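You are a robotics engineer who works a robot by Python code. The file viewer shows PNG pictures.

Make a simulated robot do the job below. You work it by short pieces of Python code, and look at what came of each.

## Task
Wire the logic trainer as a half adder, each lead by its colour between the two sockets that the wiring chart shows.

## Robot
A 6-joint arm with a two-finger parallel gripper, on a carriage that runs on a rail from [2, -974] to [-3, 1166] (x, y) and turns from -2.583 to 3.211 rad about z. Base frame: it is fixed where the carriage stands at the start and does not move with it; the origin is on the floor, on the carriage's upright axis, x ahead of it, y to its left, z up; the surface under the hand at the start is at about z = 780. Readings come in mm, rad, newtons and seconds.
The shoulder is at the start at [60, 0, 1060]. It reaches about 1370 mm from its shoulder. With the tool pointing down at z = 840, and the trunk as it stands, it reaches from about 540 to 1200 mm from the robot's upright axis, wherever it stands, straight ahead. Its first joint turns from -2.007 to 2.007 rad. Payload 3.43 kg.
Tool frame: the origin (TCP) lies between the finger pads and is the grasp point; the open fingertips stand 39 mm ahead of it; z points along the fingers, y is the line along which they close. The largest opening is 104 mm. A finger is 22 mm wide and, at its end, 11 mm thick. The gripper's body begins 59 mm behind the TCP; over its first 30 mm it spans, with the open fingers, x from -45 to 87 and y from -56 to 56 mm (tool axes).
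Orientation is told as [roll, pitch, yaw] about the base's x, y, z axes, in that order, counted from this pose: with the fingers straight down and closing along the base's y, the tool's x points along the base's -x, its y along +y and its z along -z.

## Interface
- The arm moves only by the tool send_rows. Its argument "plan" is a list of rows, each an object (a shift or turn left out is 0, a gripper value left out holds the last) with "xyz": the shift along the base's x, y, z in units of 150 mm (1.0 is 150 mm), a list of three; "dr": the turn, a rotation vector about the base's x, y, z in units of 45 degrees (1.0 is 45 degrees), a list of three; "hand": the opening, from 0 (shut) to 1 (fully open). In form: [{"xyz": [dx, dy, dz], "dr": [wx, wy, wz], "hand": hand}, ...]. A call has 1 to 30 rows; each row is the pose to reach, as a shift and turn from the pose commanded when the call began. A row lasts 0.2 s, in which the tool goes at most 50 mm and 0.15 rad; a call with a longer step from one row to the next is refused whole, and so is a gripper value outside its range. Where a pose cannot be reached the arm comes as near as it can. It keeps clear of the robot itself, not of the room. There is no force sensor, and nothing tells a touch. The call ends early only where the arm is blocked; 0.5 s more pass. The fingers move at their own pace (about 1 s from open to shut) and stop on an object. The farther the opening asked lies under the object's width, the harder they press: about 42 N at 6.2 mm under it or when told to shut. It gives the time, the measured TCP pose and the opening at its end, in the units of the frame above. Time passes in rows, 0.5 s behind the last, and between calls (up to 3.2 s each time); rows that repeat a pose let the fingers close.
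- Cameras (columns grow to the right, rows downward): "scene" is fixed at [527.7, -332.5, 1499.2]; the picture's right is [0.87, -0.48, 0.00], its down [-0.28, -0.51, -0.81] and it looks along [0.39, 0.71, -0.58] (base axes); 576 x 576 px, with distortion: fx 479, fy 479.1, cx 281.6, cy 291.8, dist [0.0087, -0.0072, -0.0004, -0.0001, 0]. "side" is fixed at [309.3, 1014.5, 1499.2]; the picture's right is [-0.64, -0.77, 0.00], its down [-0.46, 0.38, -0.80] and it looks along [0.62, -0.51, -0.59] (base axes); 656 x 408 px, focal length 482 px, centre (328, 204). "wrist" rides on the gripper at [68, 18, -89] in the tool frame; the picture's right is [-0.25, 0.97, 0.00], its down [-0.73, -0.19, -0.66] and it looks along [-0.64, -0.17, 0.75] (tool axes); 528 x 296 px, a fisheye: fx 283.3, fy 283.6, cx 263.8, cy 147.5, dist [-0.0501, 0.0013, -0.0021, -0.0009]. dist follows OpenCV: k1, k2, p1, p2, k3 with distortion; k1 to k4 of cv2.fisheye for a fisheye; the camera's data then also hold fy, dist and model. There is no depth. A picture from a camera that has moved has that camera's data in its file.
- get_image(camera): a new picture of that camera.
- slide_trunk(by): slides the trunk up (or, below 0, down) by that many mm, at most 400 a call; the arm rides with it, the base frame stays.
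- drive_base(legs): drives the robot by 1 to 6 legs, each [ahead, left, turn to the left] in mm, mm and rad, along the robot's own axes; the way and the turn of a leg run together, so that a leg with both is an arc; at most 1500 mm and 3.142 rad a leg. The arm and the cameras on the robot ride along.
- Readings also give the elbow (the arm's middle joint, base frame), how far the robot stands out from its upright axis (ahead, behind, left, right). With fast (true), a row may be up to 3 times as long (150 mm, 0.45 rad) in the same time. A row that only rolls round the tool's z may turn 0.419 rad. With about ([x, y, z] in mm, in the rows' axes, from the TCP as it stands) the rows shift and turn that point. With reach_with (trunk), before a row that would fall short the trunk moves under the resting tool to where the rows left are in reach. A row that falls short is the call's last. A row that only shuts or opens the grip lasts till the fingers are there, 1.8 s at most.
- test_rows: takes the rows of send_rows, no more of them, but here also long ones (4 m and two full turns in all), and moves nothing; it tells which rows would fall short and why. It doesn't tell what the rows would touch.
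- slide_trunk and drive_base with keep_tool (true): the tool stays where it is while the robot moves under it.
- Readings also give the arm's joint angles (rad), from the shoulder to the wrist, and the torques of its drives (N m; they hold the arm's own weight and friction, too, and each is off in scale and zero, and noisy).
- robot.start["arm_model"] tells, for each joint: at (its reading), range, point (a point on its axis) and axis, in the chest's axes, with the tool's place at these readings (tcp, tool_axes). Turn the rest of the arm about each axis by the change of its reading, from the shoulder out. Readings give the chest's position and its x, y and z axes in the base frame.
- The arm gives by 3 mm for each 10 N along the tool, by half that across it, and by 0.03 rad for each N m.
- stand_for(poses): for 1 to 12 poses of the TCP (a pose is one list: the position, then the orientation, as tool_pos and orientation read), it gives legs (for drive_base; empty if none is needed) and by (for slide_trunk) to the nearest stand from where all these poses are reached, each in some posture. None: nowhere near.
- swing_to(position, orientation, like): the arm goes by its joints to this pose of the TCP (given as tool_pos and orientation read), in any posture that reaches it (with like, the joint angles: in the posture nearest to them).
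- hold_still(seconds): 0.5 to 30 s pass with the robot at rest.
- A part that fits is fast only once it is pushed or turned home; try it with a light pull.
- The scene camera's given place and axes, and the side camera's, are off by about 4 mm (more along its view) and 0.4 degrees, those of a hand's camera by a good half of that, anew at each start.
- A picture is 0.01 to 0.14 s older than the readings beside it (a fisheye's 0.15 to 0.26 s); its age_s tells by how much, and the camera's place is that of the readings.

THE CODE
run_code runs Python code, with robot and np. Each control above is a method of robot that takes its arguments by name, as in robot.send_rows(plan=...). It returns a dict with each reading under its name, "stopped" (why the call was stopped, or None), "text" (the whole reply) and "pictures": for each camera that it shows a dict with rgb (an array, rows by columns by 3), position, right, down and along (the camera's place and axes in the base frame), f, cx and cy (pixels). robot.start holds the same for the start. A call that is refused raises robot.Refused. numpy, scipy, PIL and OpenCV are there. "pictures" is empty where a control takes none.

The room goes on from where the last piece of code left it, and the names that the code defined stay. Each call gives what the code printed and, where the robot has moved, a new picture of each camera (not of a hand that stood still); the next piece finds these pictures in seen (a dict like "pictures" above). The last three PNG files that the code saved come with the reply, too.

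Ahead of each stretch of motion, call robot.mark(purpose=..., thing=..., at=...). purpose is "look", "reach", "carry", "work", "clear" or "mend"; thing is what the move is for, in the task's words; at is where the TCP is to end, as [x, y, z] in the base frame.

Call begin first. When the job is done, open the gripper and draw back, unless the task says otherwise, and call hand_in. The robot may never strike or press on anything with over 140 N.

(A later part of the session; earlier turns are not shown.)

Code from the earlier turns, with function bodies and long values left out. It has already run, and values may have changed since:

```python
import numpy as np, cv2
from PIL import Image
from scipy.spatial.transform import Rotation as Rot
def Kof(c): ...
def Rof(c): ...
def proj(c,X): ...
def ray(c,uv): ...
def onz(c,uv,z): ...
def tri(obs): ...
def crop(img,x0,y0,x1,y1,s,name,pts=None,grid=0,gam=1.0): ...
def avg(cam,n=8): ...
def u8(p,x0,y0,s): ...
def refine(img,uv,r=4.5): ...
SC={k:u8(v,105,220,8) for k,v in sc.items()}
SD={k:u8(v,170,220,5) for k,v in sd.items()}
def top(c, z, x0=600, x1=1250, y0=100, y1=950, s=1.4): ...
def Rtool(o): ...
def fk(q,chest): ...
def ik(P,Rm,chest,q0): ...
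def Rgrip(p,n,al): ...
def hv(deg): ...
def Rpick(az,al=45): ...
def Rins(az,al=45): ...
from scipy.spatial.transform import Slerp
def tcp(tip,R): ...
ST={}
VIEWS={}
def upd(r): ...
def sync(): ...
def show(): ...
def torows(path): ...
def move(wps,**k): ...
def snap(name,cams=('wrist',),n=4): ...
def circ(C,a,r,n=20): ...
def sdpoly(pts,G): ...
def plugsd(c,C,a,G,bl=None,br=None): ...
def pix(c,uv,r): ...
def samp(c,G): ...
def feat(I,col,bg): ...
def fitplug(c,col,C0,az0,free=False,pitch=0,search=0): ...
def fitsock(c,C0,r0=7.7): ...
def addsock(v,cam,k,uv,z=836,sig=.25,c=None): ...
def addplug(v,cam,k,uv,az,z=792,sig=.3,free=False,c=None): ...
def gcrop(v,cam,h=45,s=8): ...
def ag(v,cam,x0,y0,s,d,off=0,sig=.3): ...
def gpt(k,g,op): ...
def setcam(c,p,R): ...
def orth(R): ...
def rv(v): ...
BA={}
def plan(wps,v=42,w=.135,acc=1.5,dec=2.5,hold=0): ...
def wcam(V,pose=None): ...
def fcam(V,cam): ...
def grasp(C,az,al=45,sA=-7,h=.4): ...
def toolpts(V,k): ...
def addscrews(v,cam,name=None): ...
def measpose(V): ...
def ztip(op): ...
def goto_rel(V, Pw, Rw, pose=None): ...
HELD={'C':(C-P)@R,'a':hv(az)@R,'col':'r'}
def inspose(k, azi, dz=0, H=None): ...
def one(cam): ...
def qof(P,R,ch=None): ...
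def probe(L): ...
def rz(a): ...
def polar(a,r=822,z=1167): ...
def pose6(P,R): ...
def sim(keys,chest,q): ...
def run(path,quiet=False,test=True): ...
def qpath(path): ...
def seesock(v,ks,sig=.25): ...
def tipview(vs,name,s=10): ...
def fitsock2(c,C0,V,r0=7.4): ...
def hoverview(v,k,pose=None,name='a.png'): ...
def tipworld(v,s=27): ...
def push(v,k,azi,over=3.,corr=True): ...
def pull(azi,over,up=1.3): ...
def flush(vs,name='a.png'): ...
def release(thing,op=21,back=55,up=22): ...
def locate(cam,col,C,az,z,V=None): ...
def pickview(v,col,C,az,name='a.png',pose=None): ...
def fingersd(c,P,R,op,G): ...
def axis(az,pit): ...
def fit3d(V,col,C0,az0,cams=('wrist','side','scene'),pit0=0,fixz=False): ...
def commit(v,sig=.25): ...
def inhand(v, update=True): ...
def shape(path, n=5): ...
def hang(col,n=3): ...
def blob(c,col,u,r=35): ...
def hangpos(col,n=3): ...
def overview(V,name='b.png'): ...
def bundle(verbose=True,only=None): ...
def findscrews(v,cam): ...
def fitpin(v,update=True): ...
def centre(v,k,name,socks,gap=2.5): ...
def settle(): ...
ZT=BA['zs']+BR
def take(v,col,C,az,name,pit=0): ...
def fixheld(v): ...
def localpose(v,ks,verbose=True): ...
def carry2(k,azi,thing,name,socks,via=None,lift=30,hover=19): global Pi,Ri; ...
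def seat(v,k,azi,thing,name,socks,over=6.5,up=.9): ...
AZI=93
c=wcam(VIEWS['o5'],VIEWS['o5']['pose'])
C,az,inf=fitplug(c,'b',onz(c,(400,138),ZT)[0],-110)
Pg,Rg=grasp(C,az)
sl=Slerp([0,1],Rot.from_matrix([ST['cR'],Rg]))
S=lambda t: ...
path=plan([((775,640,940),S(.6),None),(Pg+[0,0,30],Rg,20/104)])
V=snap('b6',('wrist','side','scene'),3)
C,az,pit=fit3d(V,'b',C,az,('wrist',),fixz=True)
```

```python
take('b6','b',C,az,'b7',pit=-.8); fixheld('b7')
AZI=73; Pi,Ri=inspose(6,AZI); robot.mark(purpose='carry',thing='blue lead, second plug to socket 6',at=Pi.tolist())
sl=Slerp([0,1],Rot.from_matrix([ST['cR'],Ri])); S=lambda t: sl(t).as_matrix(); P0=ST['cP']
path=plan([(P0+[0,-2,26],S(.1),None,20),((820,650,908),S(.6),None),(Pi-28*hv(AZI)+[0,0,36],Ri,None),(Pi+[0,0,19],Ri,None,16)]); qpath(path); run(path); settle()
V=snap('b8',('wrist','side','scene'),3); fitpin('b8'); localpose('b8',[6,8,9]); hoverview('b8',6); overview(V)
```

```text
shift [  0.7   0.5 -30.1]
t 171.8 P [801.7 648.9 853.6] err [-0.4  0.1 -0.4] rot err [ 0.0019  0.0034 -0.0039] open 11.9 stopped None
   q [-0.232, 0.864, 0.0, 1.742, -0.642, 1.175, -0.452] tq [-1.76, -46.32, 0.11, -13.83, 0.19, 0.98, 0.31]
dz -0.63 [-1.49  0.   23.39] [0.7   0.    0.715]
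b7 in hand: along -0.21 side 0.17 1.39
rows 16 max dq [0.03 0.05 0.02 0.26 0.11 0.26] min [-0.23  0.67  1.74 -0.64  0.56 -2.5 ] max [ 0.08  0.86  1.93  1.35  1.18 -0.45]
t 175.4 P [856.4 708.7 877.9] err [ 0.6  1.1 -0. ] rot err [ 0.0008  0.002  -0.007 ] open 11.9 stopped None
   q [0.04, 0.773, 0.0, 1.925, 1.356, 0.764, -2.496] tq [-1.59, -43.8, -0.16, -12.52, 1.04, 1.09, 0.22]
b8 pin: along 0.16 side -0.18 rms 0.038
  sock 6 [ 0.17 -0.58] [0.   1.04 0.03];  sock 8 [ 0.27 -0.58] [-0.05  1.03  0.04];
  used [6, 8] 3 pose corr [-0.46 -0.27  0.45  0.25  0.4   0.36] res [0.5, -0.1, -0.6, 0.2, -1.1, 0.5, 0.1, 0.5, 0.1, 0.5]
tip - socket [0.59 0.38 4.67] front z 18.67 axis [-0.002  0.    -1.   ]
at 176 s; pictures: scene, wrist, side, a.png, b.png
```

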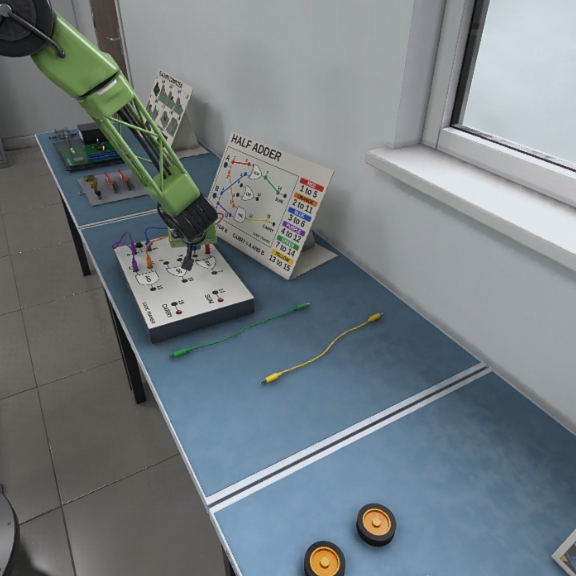

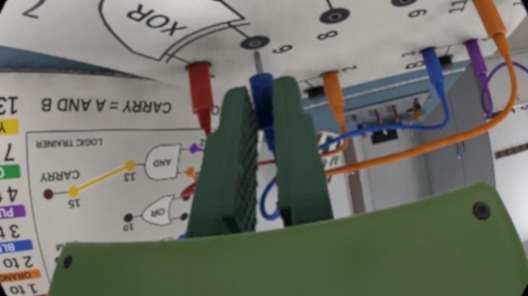

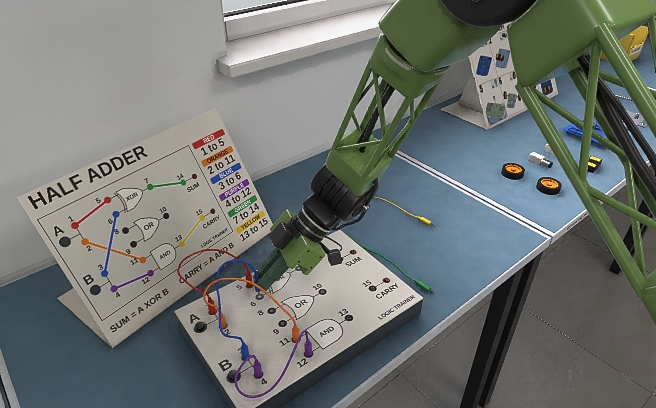

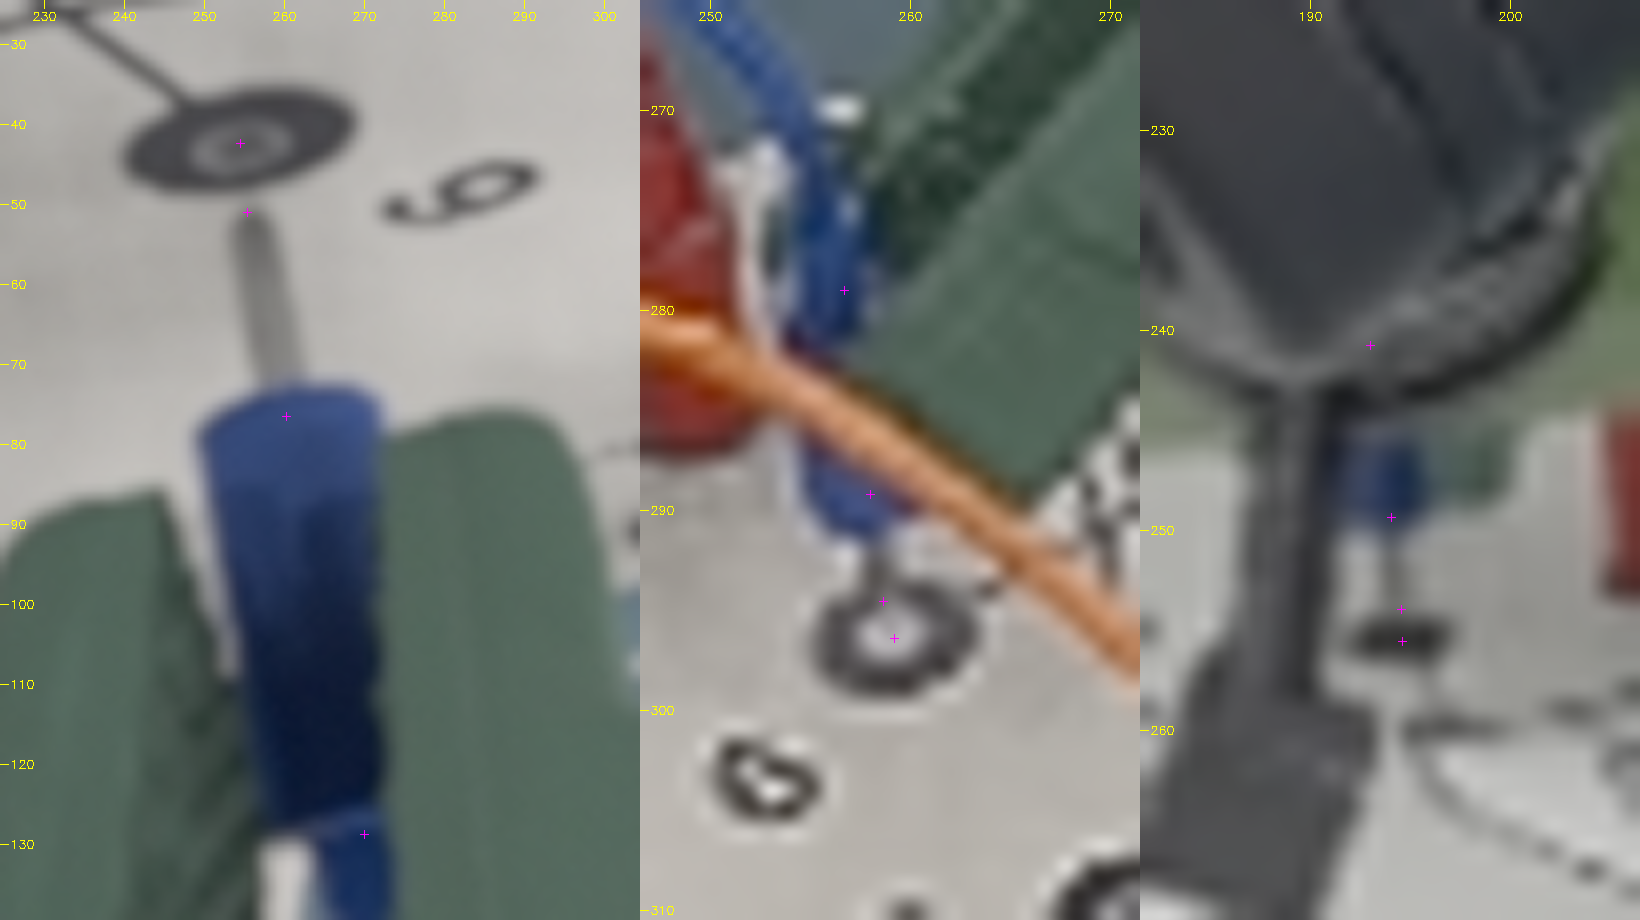

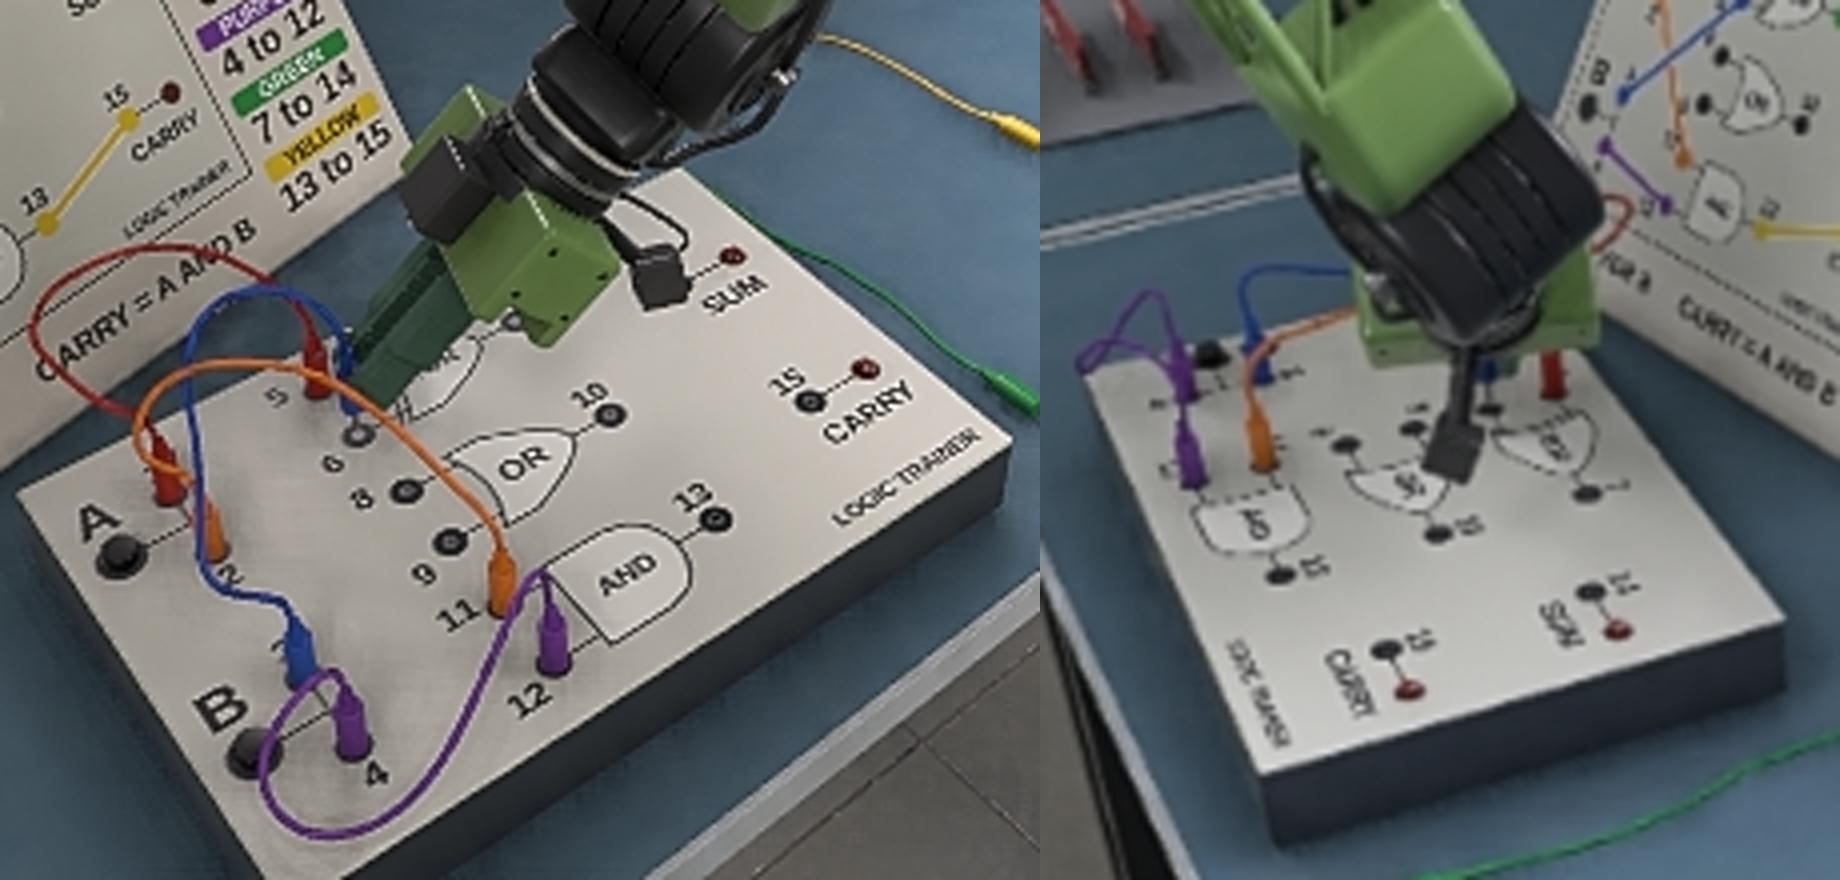

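```python
seat('b8',6,AZI,'blue plug into socket 6','b9',[8,9])
```

```text
t 177.8 P [855.1 706.7 859.3] err [-0.7 -2.4  6.5] rot err [ 0.0113 -0.0049 -0.0045] open 11.6 stopped None
   q [0.042, 0.799, 0.0, 1.93, 1.398, 0.77, -2.552] tq [-2.75, -32.98, 0.04, -5.97, -0.1, -2.24, 0.32]
pressed: front - socket [0.14 0.06 0.31] [8, 9]
t 178.9 P [855.2 707.  859.6] err [-0.1 -0.3 -0.9] rot err [ 0.0025  0.0007 -0.0037] open 11.6 stopped None
   q [0.04, 0.796, 0.0, 1.93, 1.388, 0.761, -2.538] tq [1.16, -45.21, -0.21, -11.76, 0.74, 1.24, 0.33]
pulled: front - socket [ 0.12 -0.46  0.54]
at 179 s; pictures: scene, wrist, side, a.png
```

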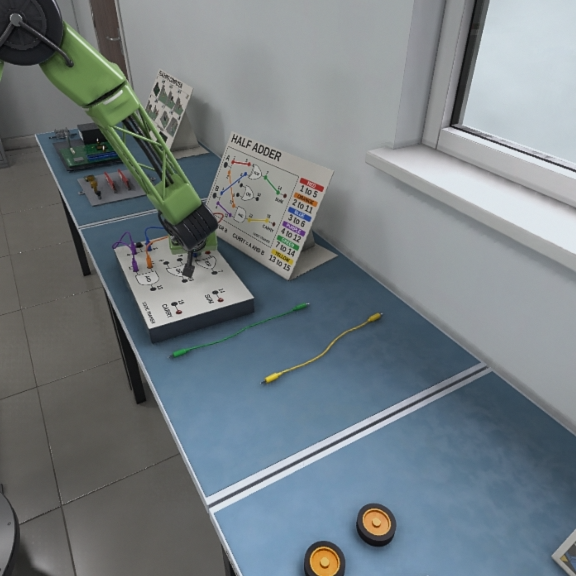

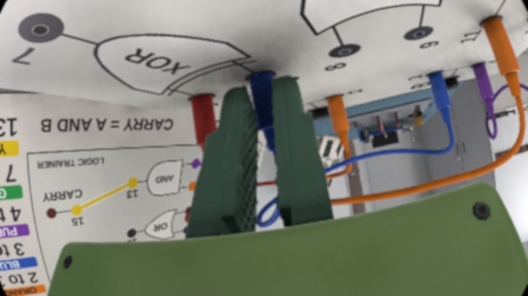

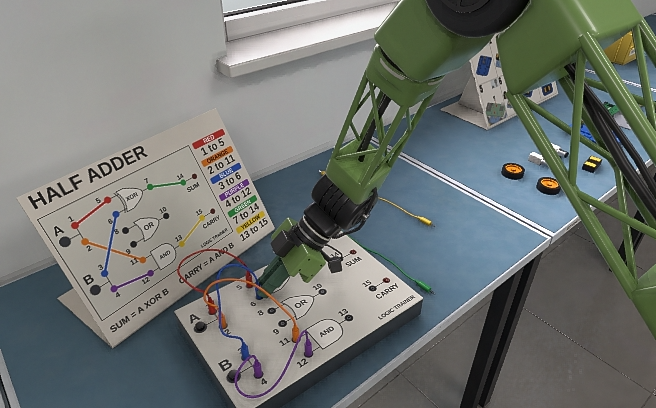

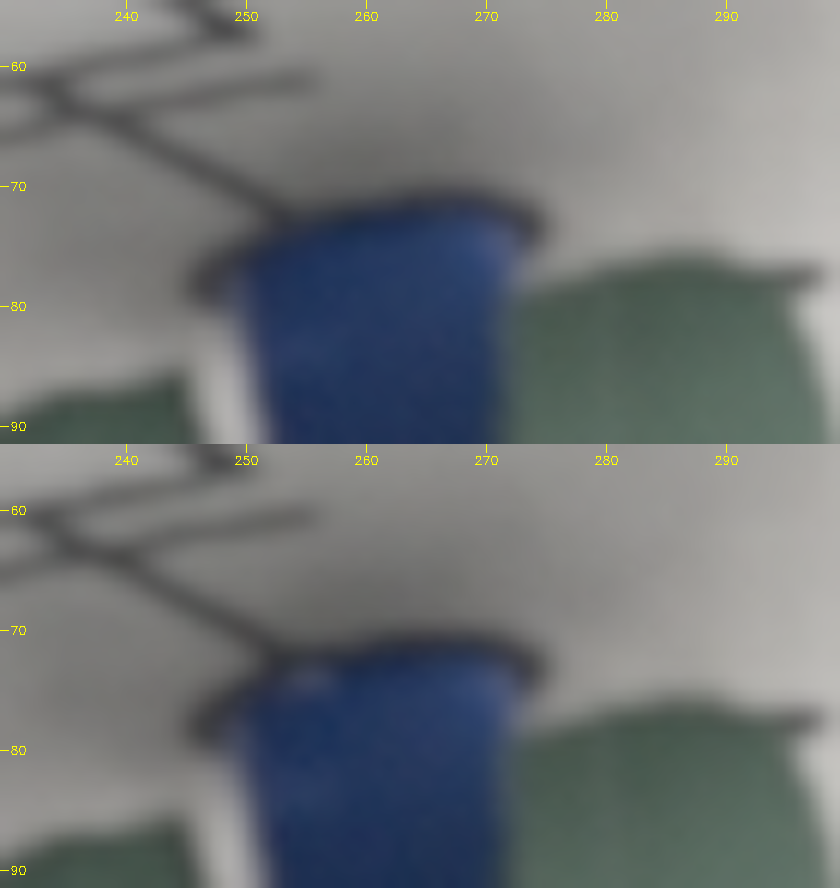

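```python
c2=tri([(BA['scene'],SC['c2']),(BA['side'],SD['c2'])])[0]; c3=tri([(BA['scene'],SC['c3']),(BA['side'],SD['c3'])])[0]; print(c2,c3)
wall=lambda x: c3[1]+(x-c3[0])*(c2[1]-c3[1])/(c2[0]-c3[0])
C=BA['pts']['gN'].copy(); az=182.; AG=171.
def offgrasp(C,az,ag): return C-7*hv(az)+7*hv(ag)
for ag in(182,171):
    Pg,Rg=grasp(offgrasp(C,az,ag),ag)
    for p in([-25,56,-59],[-25,56,-110],[-45,25,-59],[-45,45,-140],[0,30,0]):
        X=Pg+Rg@p; print(ag,p,np.round(X),'gap to wall %.1f, above top %.1f'%(wall(X[0])-X[1],X[2]-BA['zs']))
release('blue plug in socket 6')
robot.mark(purpose='reach',thing='green lead, near plug',at=Pg.tolist())
sl=Slerp([0,1],Rot.from_matrix([ST['cR'],Rg])); S=lambda t: sl(t).as_matrix()
path=plan([((800,570,950),S(.4),None),((735,455,900),S(.9),None),(Pg+[0,0,30],Rg,22/104,30)]); qpath(path); run(path); settle()
V=snap('g1',('wrist','side','scene'),3); localpose('g1',[15,14,13])
C,az=pickview('g1','g',C,az); C,az,pit=fit3d(V,'g',C,az,('wrist',),fixz=True)
Image.fromarray(np.hstack([crop(V['side']['rgb'],340,170,470,320,6,None),crop(V['scene']['rgb'],140,230,270,380,6,None)])).save('b.png')
```

```text
[915.57660325 483.15252544 829.38204858] [668.02231508 492.34161486 828.23576968]
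182 [-25, 56, -59] [783. 493. 828.] gap to wall -5.0, above top -1.9
182 [-25, 56, -110] [819. 494. 864.] gap to wall -7.6, above top 34.2
182 [-45, 25, -59] [798. 463. 814.] gap to wall 24.9, above top -16.0
182 [-45, 45, -140] [855. 485. 871.] gap to wall 0.8, above top 41.3
182 [0, 30, 0] [724. 465. 804.] gap to wall 25.2, above top -25.9
171 [-25, 56, -59] [793. 479. 828.] gap to wall 8.3, above top -1.9
171 [-25, 56, -110] [828. 474. 864.] gap to wall 12.6, above top 34.2
171 [-45, 25, -59] [802. 447. 814.] gap to wall 40.8, above top -16.0
171 [-45, 45, -140] [862. 457. 871.] gap to wall 27.8, above top 41.3
171 [0, 30, 0] [730. 463. 804.] gap to wall 27.0, above top -25.9
t 180.6 P [845.6 670.8 921.8] err [1.6 0.3 0. ] rot err [0.0023 0.     0.0046] open 21.6 stopped None
   q [0.091, 0.712, 0.0, 1.93, 1.26, 0.806, -2.435] tq [-2.09, -42.79, -0.31, -13.93, 1.02, 1.19, 0.3]
rows 18 max dq [0.01 0.05 0.02 0.15 0.07 0.22] min [ 0.09  0.64  1.72 -0.05  0.73 -2.44] max [ 0.23  0.9   1.93  1.26  1.31 -0.04]
t 184.6 P [726.5 433.  834.5] err [ 1.2 -0.4  0.2] rot err [0.0023 0.0013 0.001 ] open 21.6 stopped None
   q [0.222, 0.894, 0.0, 1.717, -0.051, 1.314, -0.04] tq [-1.76, -49.22, -0.72, -12.51, 0.48, 1.39, 0.3]
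  sock 15 [-0.15 -0.04] [-0.04  0.97  0.04];
  used [15] 5 pose corr [ 0.25 -0.17  0.27 -0.1   0.19  0.57] res [-0.2, -0.2, 1.1, 0.1, 0.1, 0.3, 0.6, 0.1, -0.2, 0.3, 0.1, 1.1]
plug [709.77 434.22 786.29] 182.96 [ 1.26 -0.08 -0.76  0.08]
fit3d ('wrist',) [709.81 434.16 786.29] az 182.4 pitch -0.0 [ 1.27 -0.08]
at 185 s; pictures: scene, wrist, side, a.png, b.png
```

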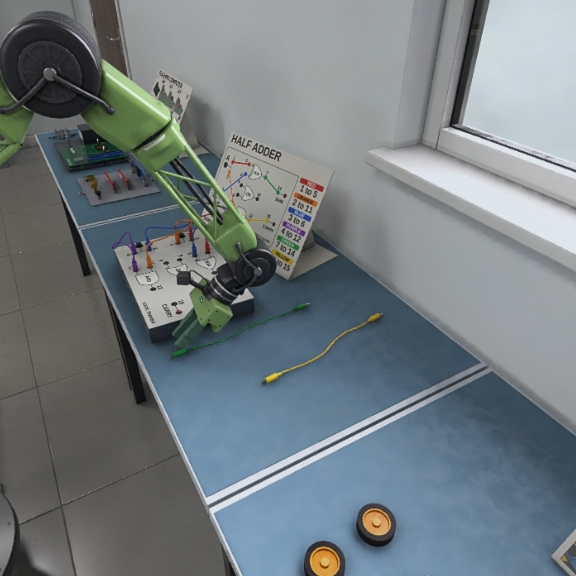

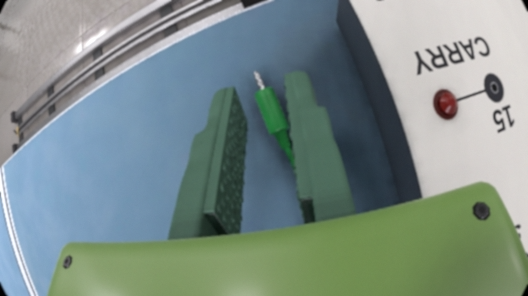

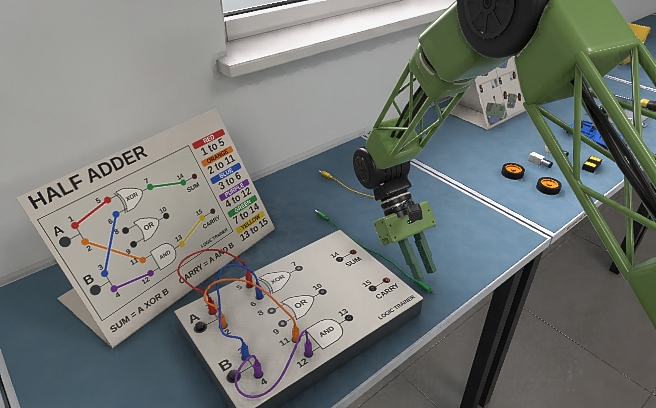

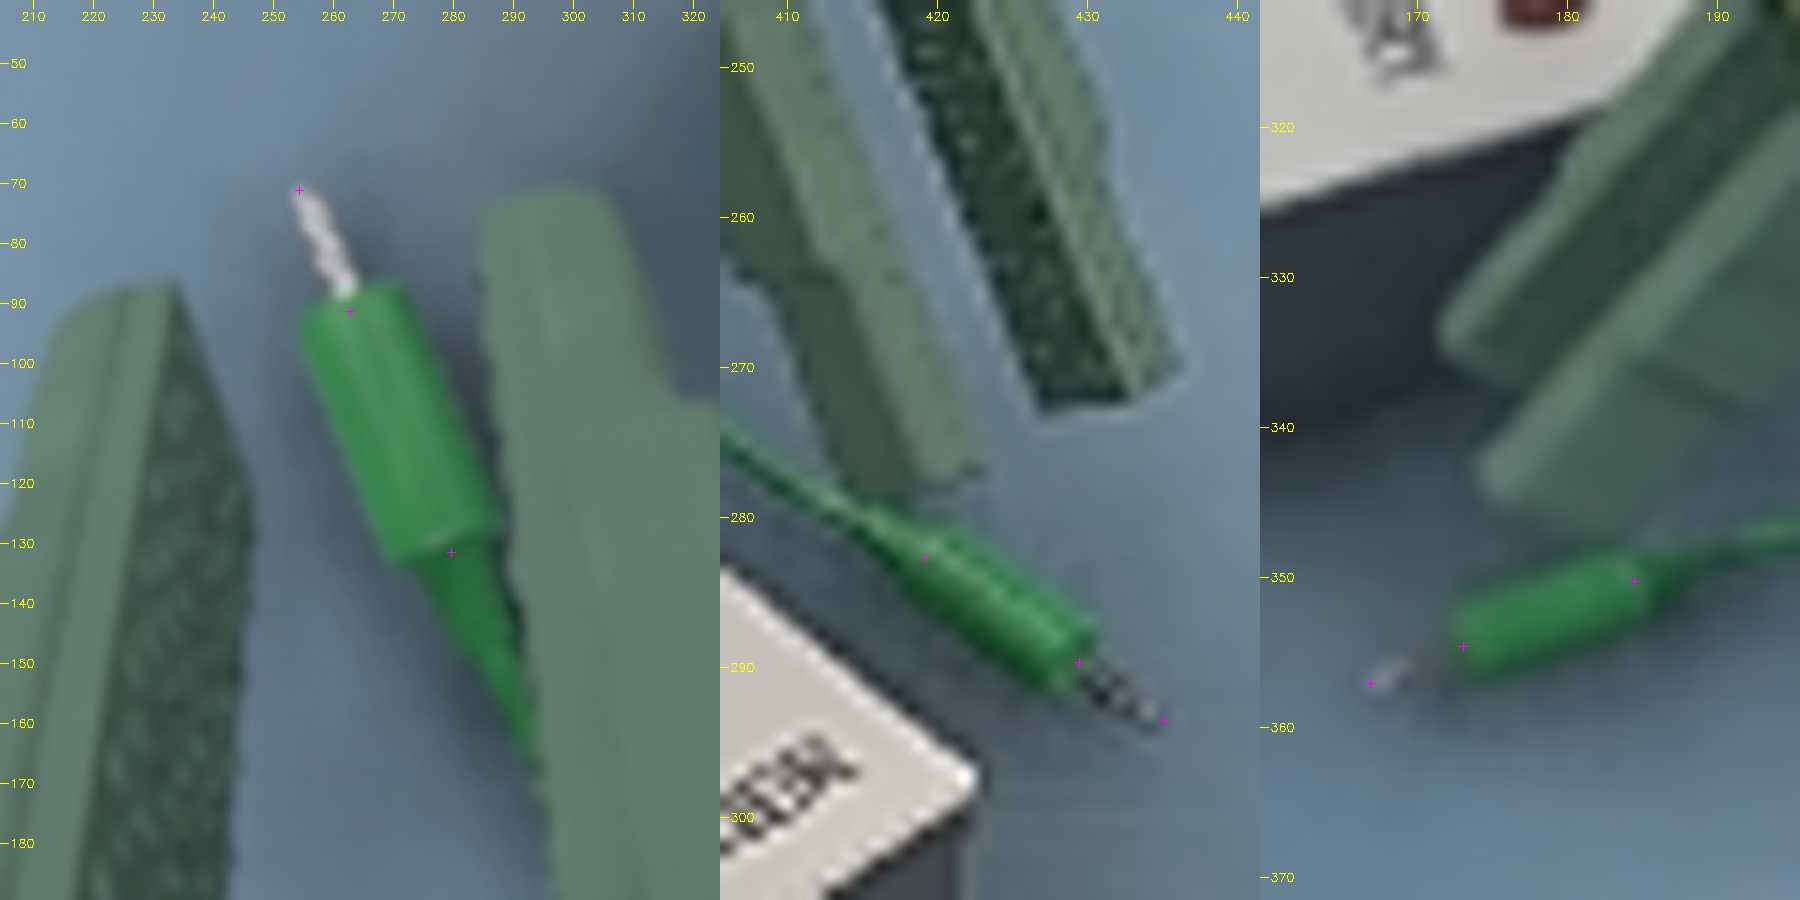

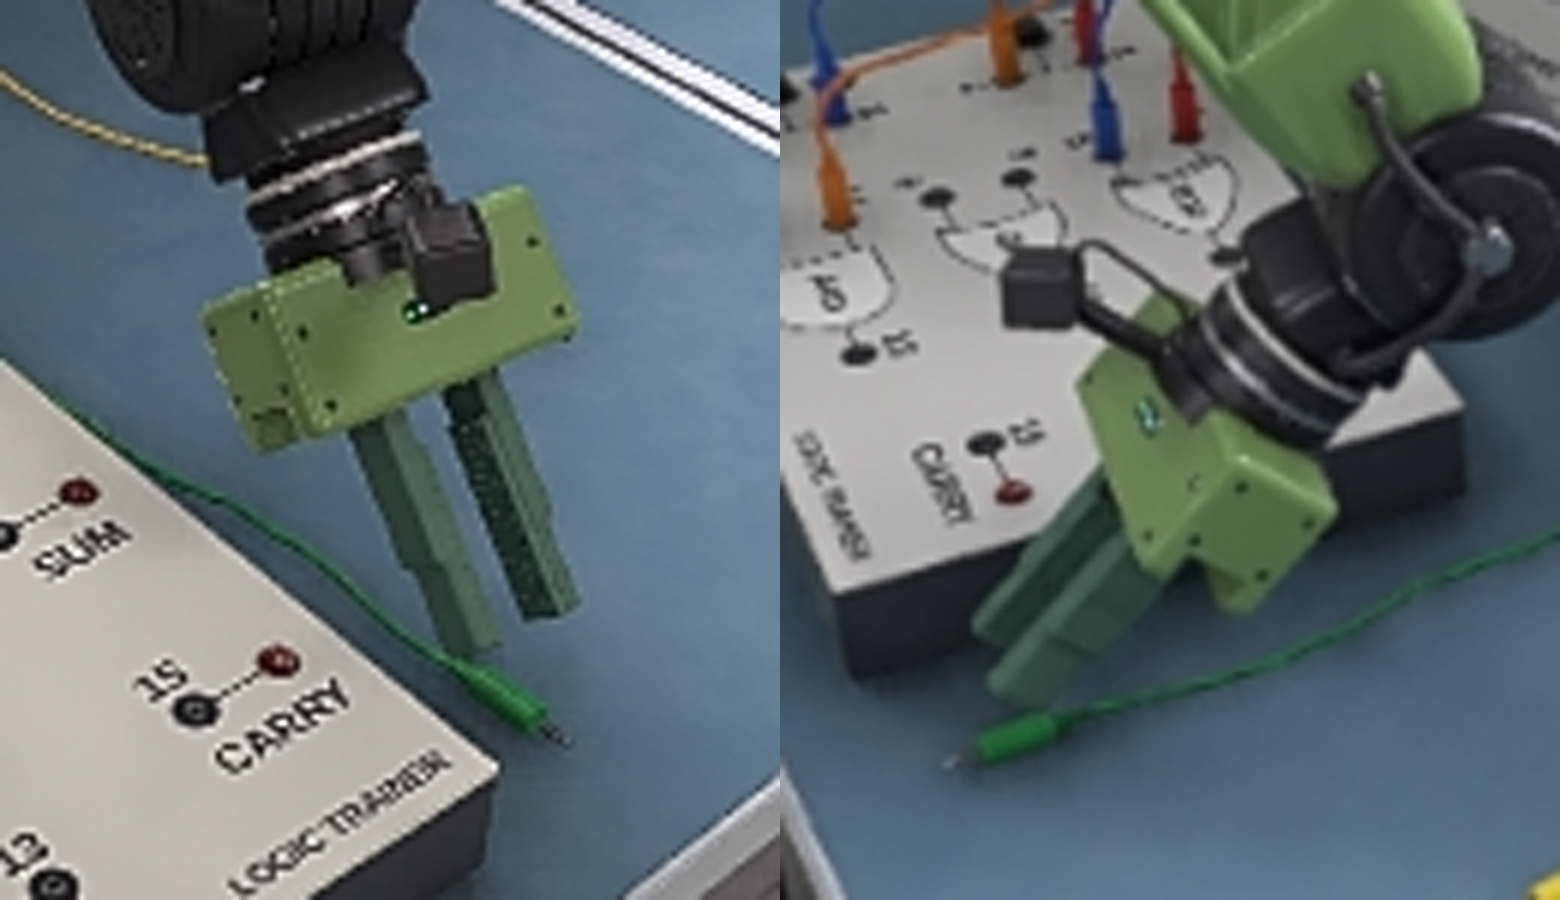

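```python
take('g1','g',offgrasp(C,az,AG),AG,'g2'); inhand('g2',False); tipview(['p2','g2'],'a.png',9)
```

```text
shift [ -1.8   0.2 -30.9]
t 186.9 P [723.1 432.3 803.2] err [-0.4 -1.3 -0.2] rot err [ 0.0022  0.0036 -0.0005] open 11.7 stopped None
   q [0.225, 0.93, 0.0, 1.724, -0.049, 1.274, -0.033] tq [-2.04, -46.6, -0.69, -11.86, 0.64, 0.77, 0.3]
dz -0.56 [-1.52  0.   23.42] [0.705 0.    0.709]
g2 in hand: along -0.52 side 0.21 1.25
at 187 s; pictures: scene, wrist, side, a.png
```

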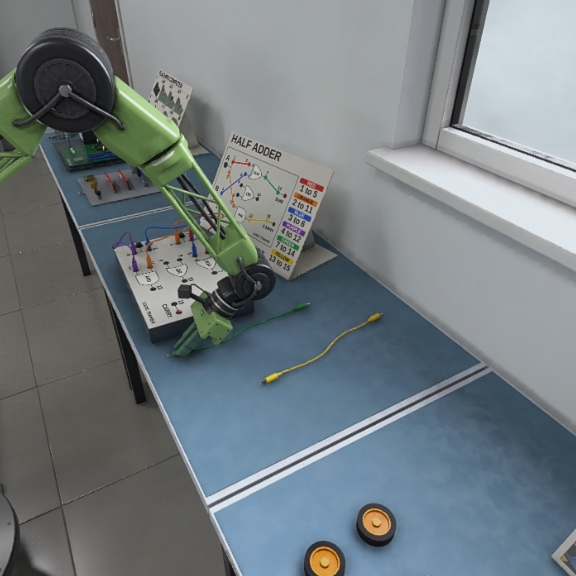

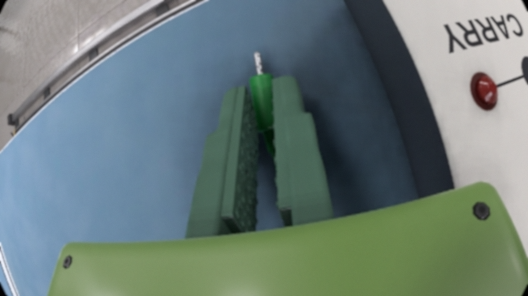

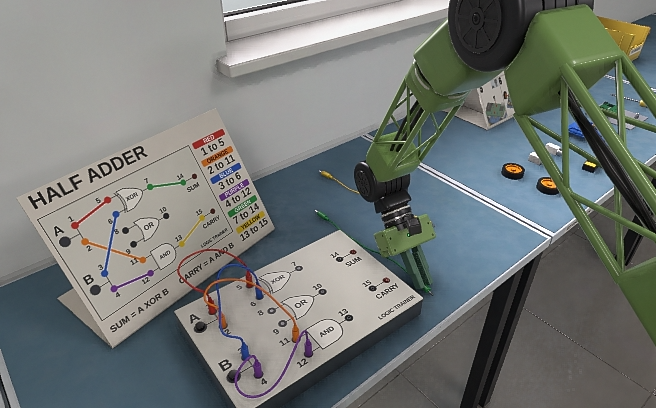

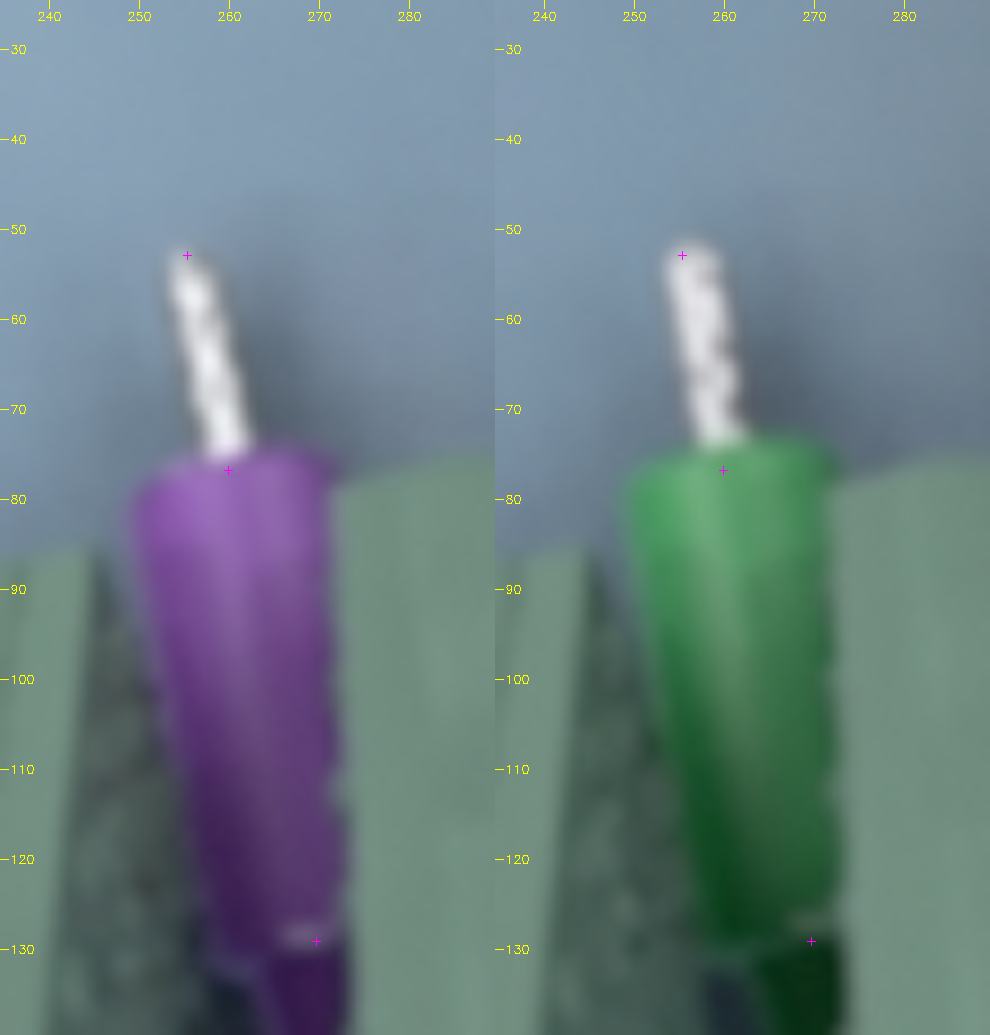

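```python
import inspect
for c in ('scene','side','wrist'):
    p=one(c); Image.fromarray(p['rgb']).resize((p['rgb'].shape[1]*2,p['rgb'].shape[0]*2),Image.LANCZOS).save(c+'.png')
```

```text
at 187 s; pictures: scene.png, side.png, wrist.png
```

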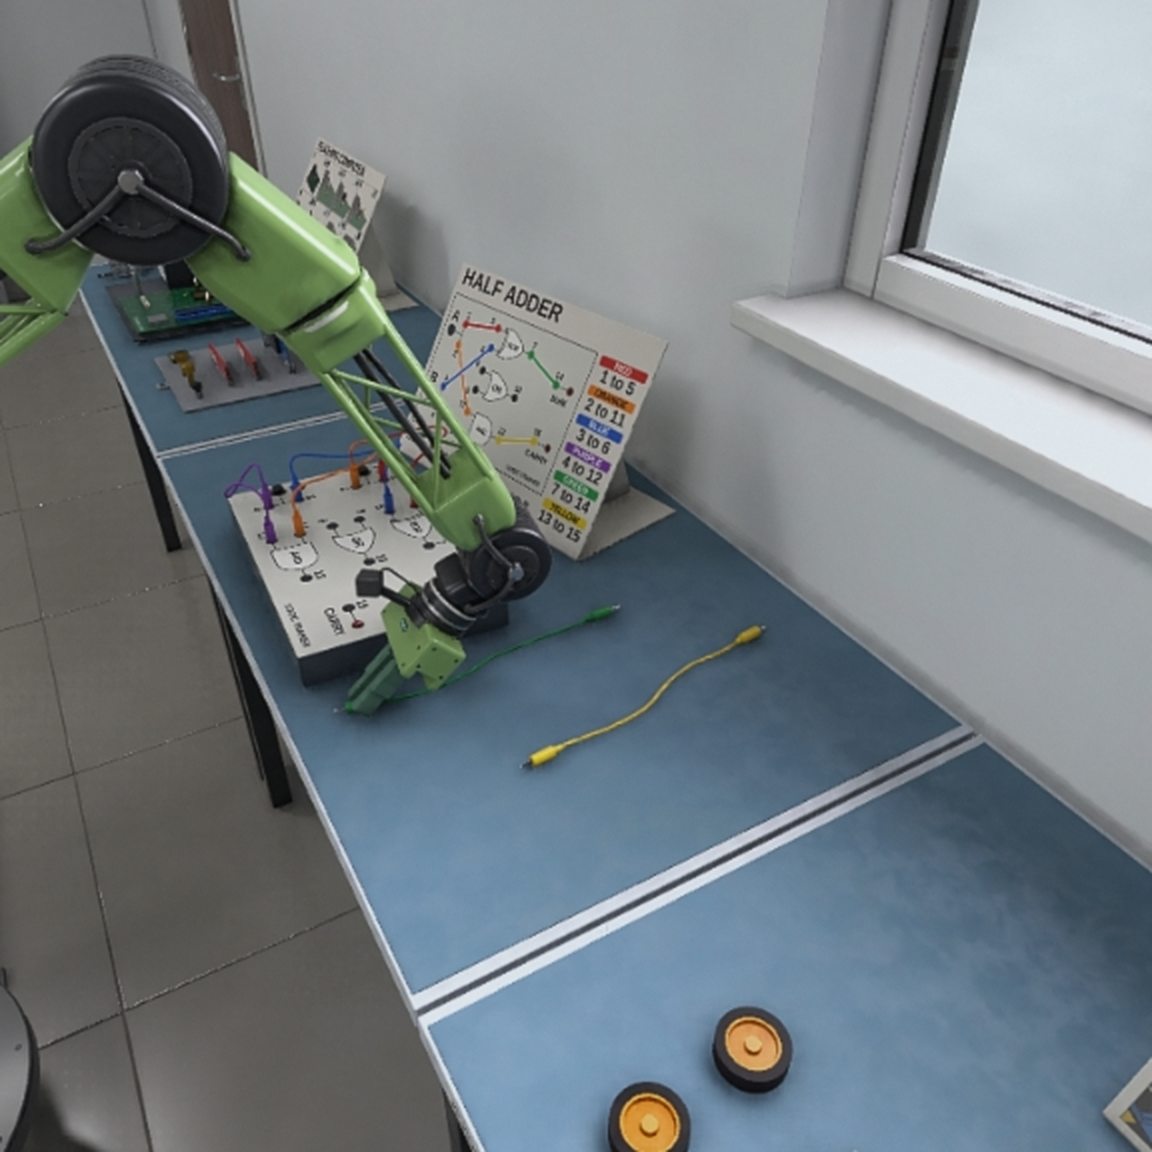

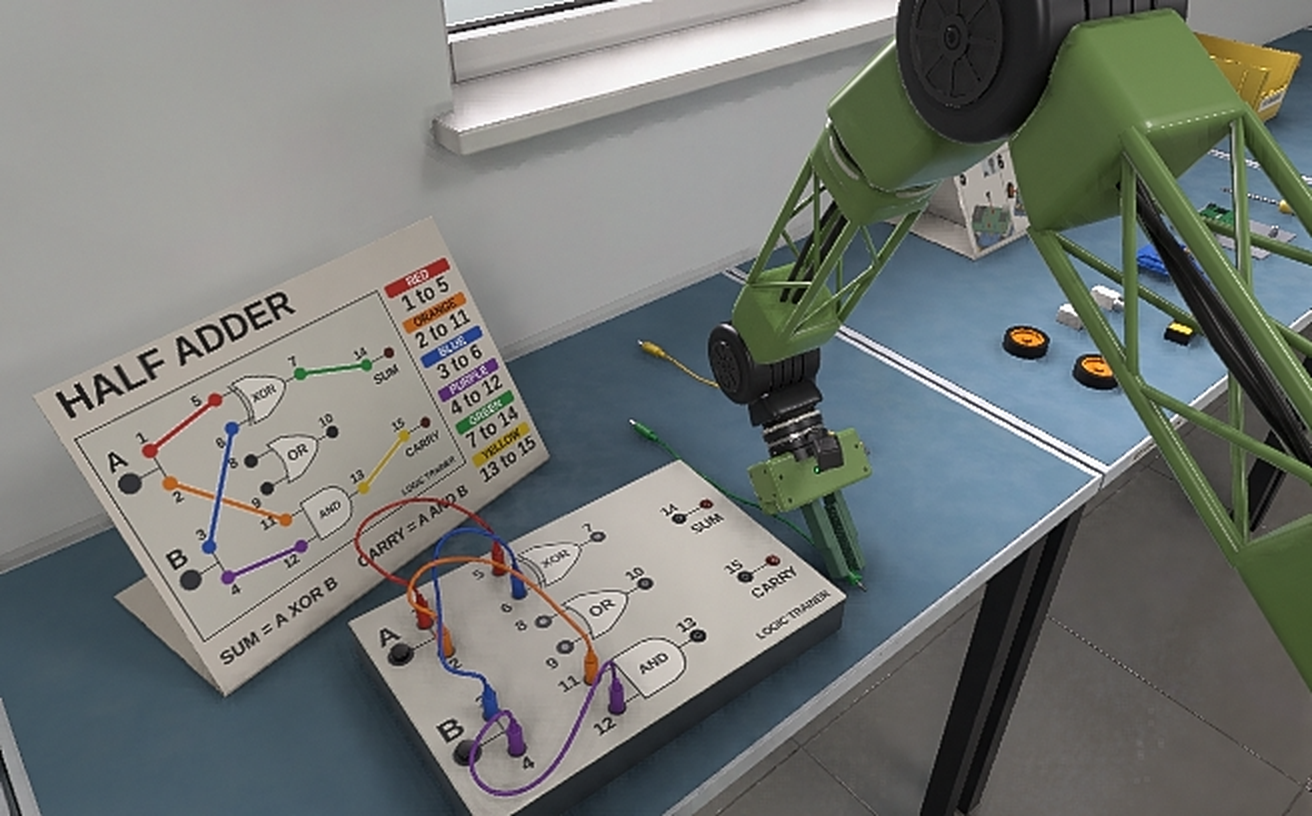

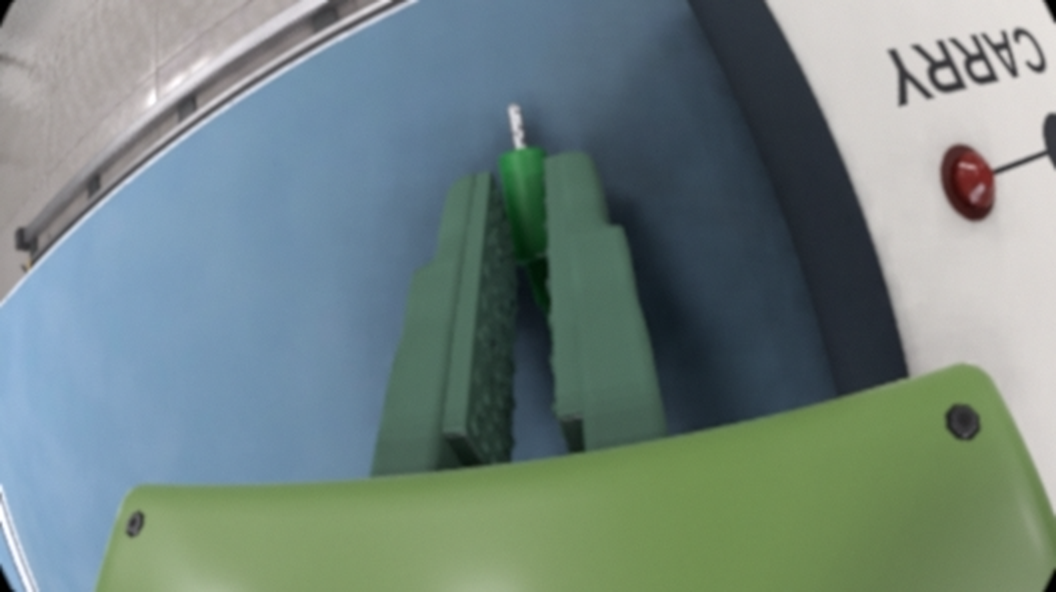

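```python
ims=[np.hstack([crop(VIEWS[v]['side']['rgb'],170,218,430,408,3,None),crop(VIEWS[v]['scene']['rgb'],105,200,265,352,4,None)[:570]]) for v in ('r5','o3','p5')]
Image.fromarray(np.vstack(ims)).save('a.png')
for v in ('r10','o6','b7','p7'):
    R=VIEWS[v]['R']; print(v,np.round(VIEWS[v]['P']),np.degrees(np.arctan2(R[1,2],R[0,2])))
for v in ('r5','o3','b3','p3','r11','o7','b8','p8'):
    R=VIEWS[v]['R']; print(v,np.round(VIEWS[v]['P']),np.degrees(np.arctan2(R[1,2],R[0,2])))
```

```text
r10 [896. 605. 855.] -109.27332414075056
o6 [860. 608. 855.] -102.70799343685195
b7 [802. 649. 854.] -115.38533847184637
p7 [716. 649. 854.] -76.14667942496472
r5 [876. 794. 874.] 55.36027422755787
o3 [836. 795. 877.] 57.7519287642279
b3 [760. 798. 878.] 67.7236113844633
p3 [728. 798. 877.] 100.01392599027669
r11 [892. 705. 878.] 69.94886967875568
o7 [742. 712. 878.] 92.99105014973262
b8 [856. 709. 878.] 72.7248132950469
p8 [707. 714. 877.] 98.29970023016782
at 187 s; pictures: a.png
```

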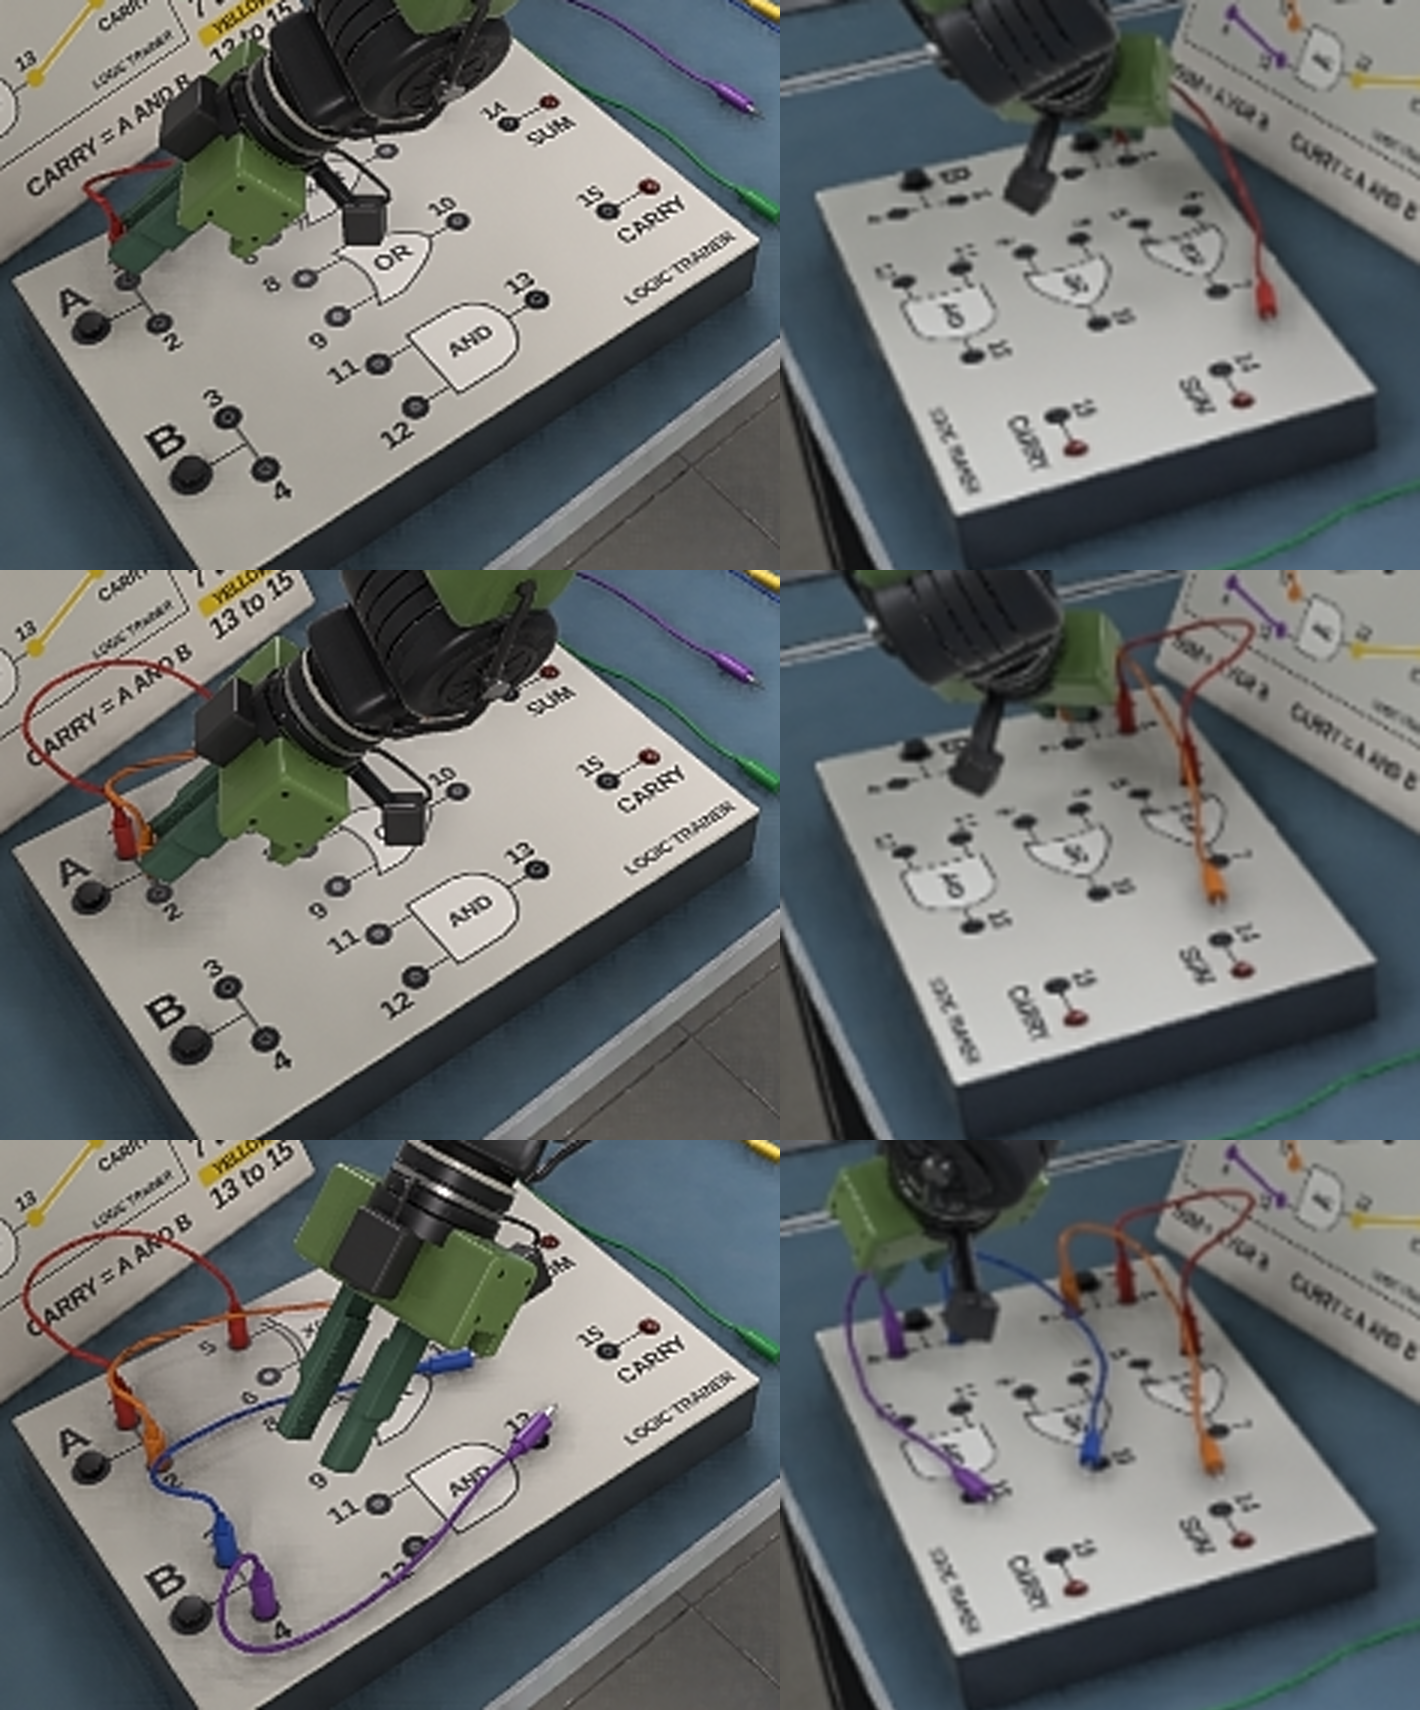

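```python
fixheld('g2'); print(HELD)
AZI=100; Pi,Ri=inspose(7,AZI)
H=np.array([702,541,0.])
wps=[((724,432,852),Rpick(171,47),None,22),((810,428,962),Rpick(180,68),None),((915,424,1058),Rpick(196,86),None),((975,408,1100),Rpick(212,90),None),
     ((945,410,1148),Rpick(232,90),None),(H-72*hv(AZI)+[0,0,1146],Rpick(AZI+180,90),None)]
path=shape(plan(wps,acc=.5,dec=.5)); qpath(path)
print(np.round([p[0] for p in path[:8]]))
probe([(wps[-1][0],wps[-1][1]),(Pi,Ri)])
robot.mark(purpose='carry',thing='green lead, first plug to socket 7',at=Pi.tolist())
run(path)
X=hangpos('g'); print('hang',np.round(X))
```

```text
g2 in hand: along -0.52 side 0.21 1.25
{'C': array([-1.67403735,  0.4       , 23.27050827]), 'a': array([0.70544836, 0.        , 0.70876132]), 'col': 'g', 'n': array([-7.08761414e-01, -2.37710918e-05,  7.05448267e-01])}
rows 27 max dq [0.01 0.05 0.09 0.02 0.04 0.12] min [ 0.19  0.34  1.25 -0.08  0.92 -1.94] max [ 0.23  0.93  1.88 -0.    1.27 -0.03]
[[724. 433. 807.]
 [724. 433. 814.]
 [724. 433. 826.]
 [728. 432. 843.]
 [737. 431. 867.]
 [752. 431. 893.]
 [773. 430. 920.]
 [798. 429. 949.]]
[[878.0, 607.0, 858.0]] [ 0.17  0.88  1.67  0.85  1.1  -2.51] every row is in reach
t 192.8 P [ 715.5  470.3 1143.8] err [ 1.   0.2 -2.2] rot err [-0.0003  0.002  -0.0053] open 11.7 stopped None
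   q [0.187, 0.342, 0.0, 1.876, -0.002, 0.925, -1.93] tq [-0.63, -29.88, 0.16, -20.83, 0.58, 0.16, 0.32]
[742. 529. 879.] [[-0.8, 0.8], [-0.9, -1.0]]
[730. 532. 880.] [[-0.3, 0.3], [-0.4, -0.4]]
[724. 536. 876.] [[-0.6, 0.6], [-0.7, -0.7]]
hang [732. 533. 878.]
at 194 s; pictures: scene, wrist, side
```

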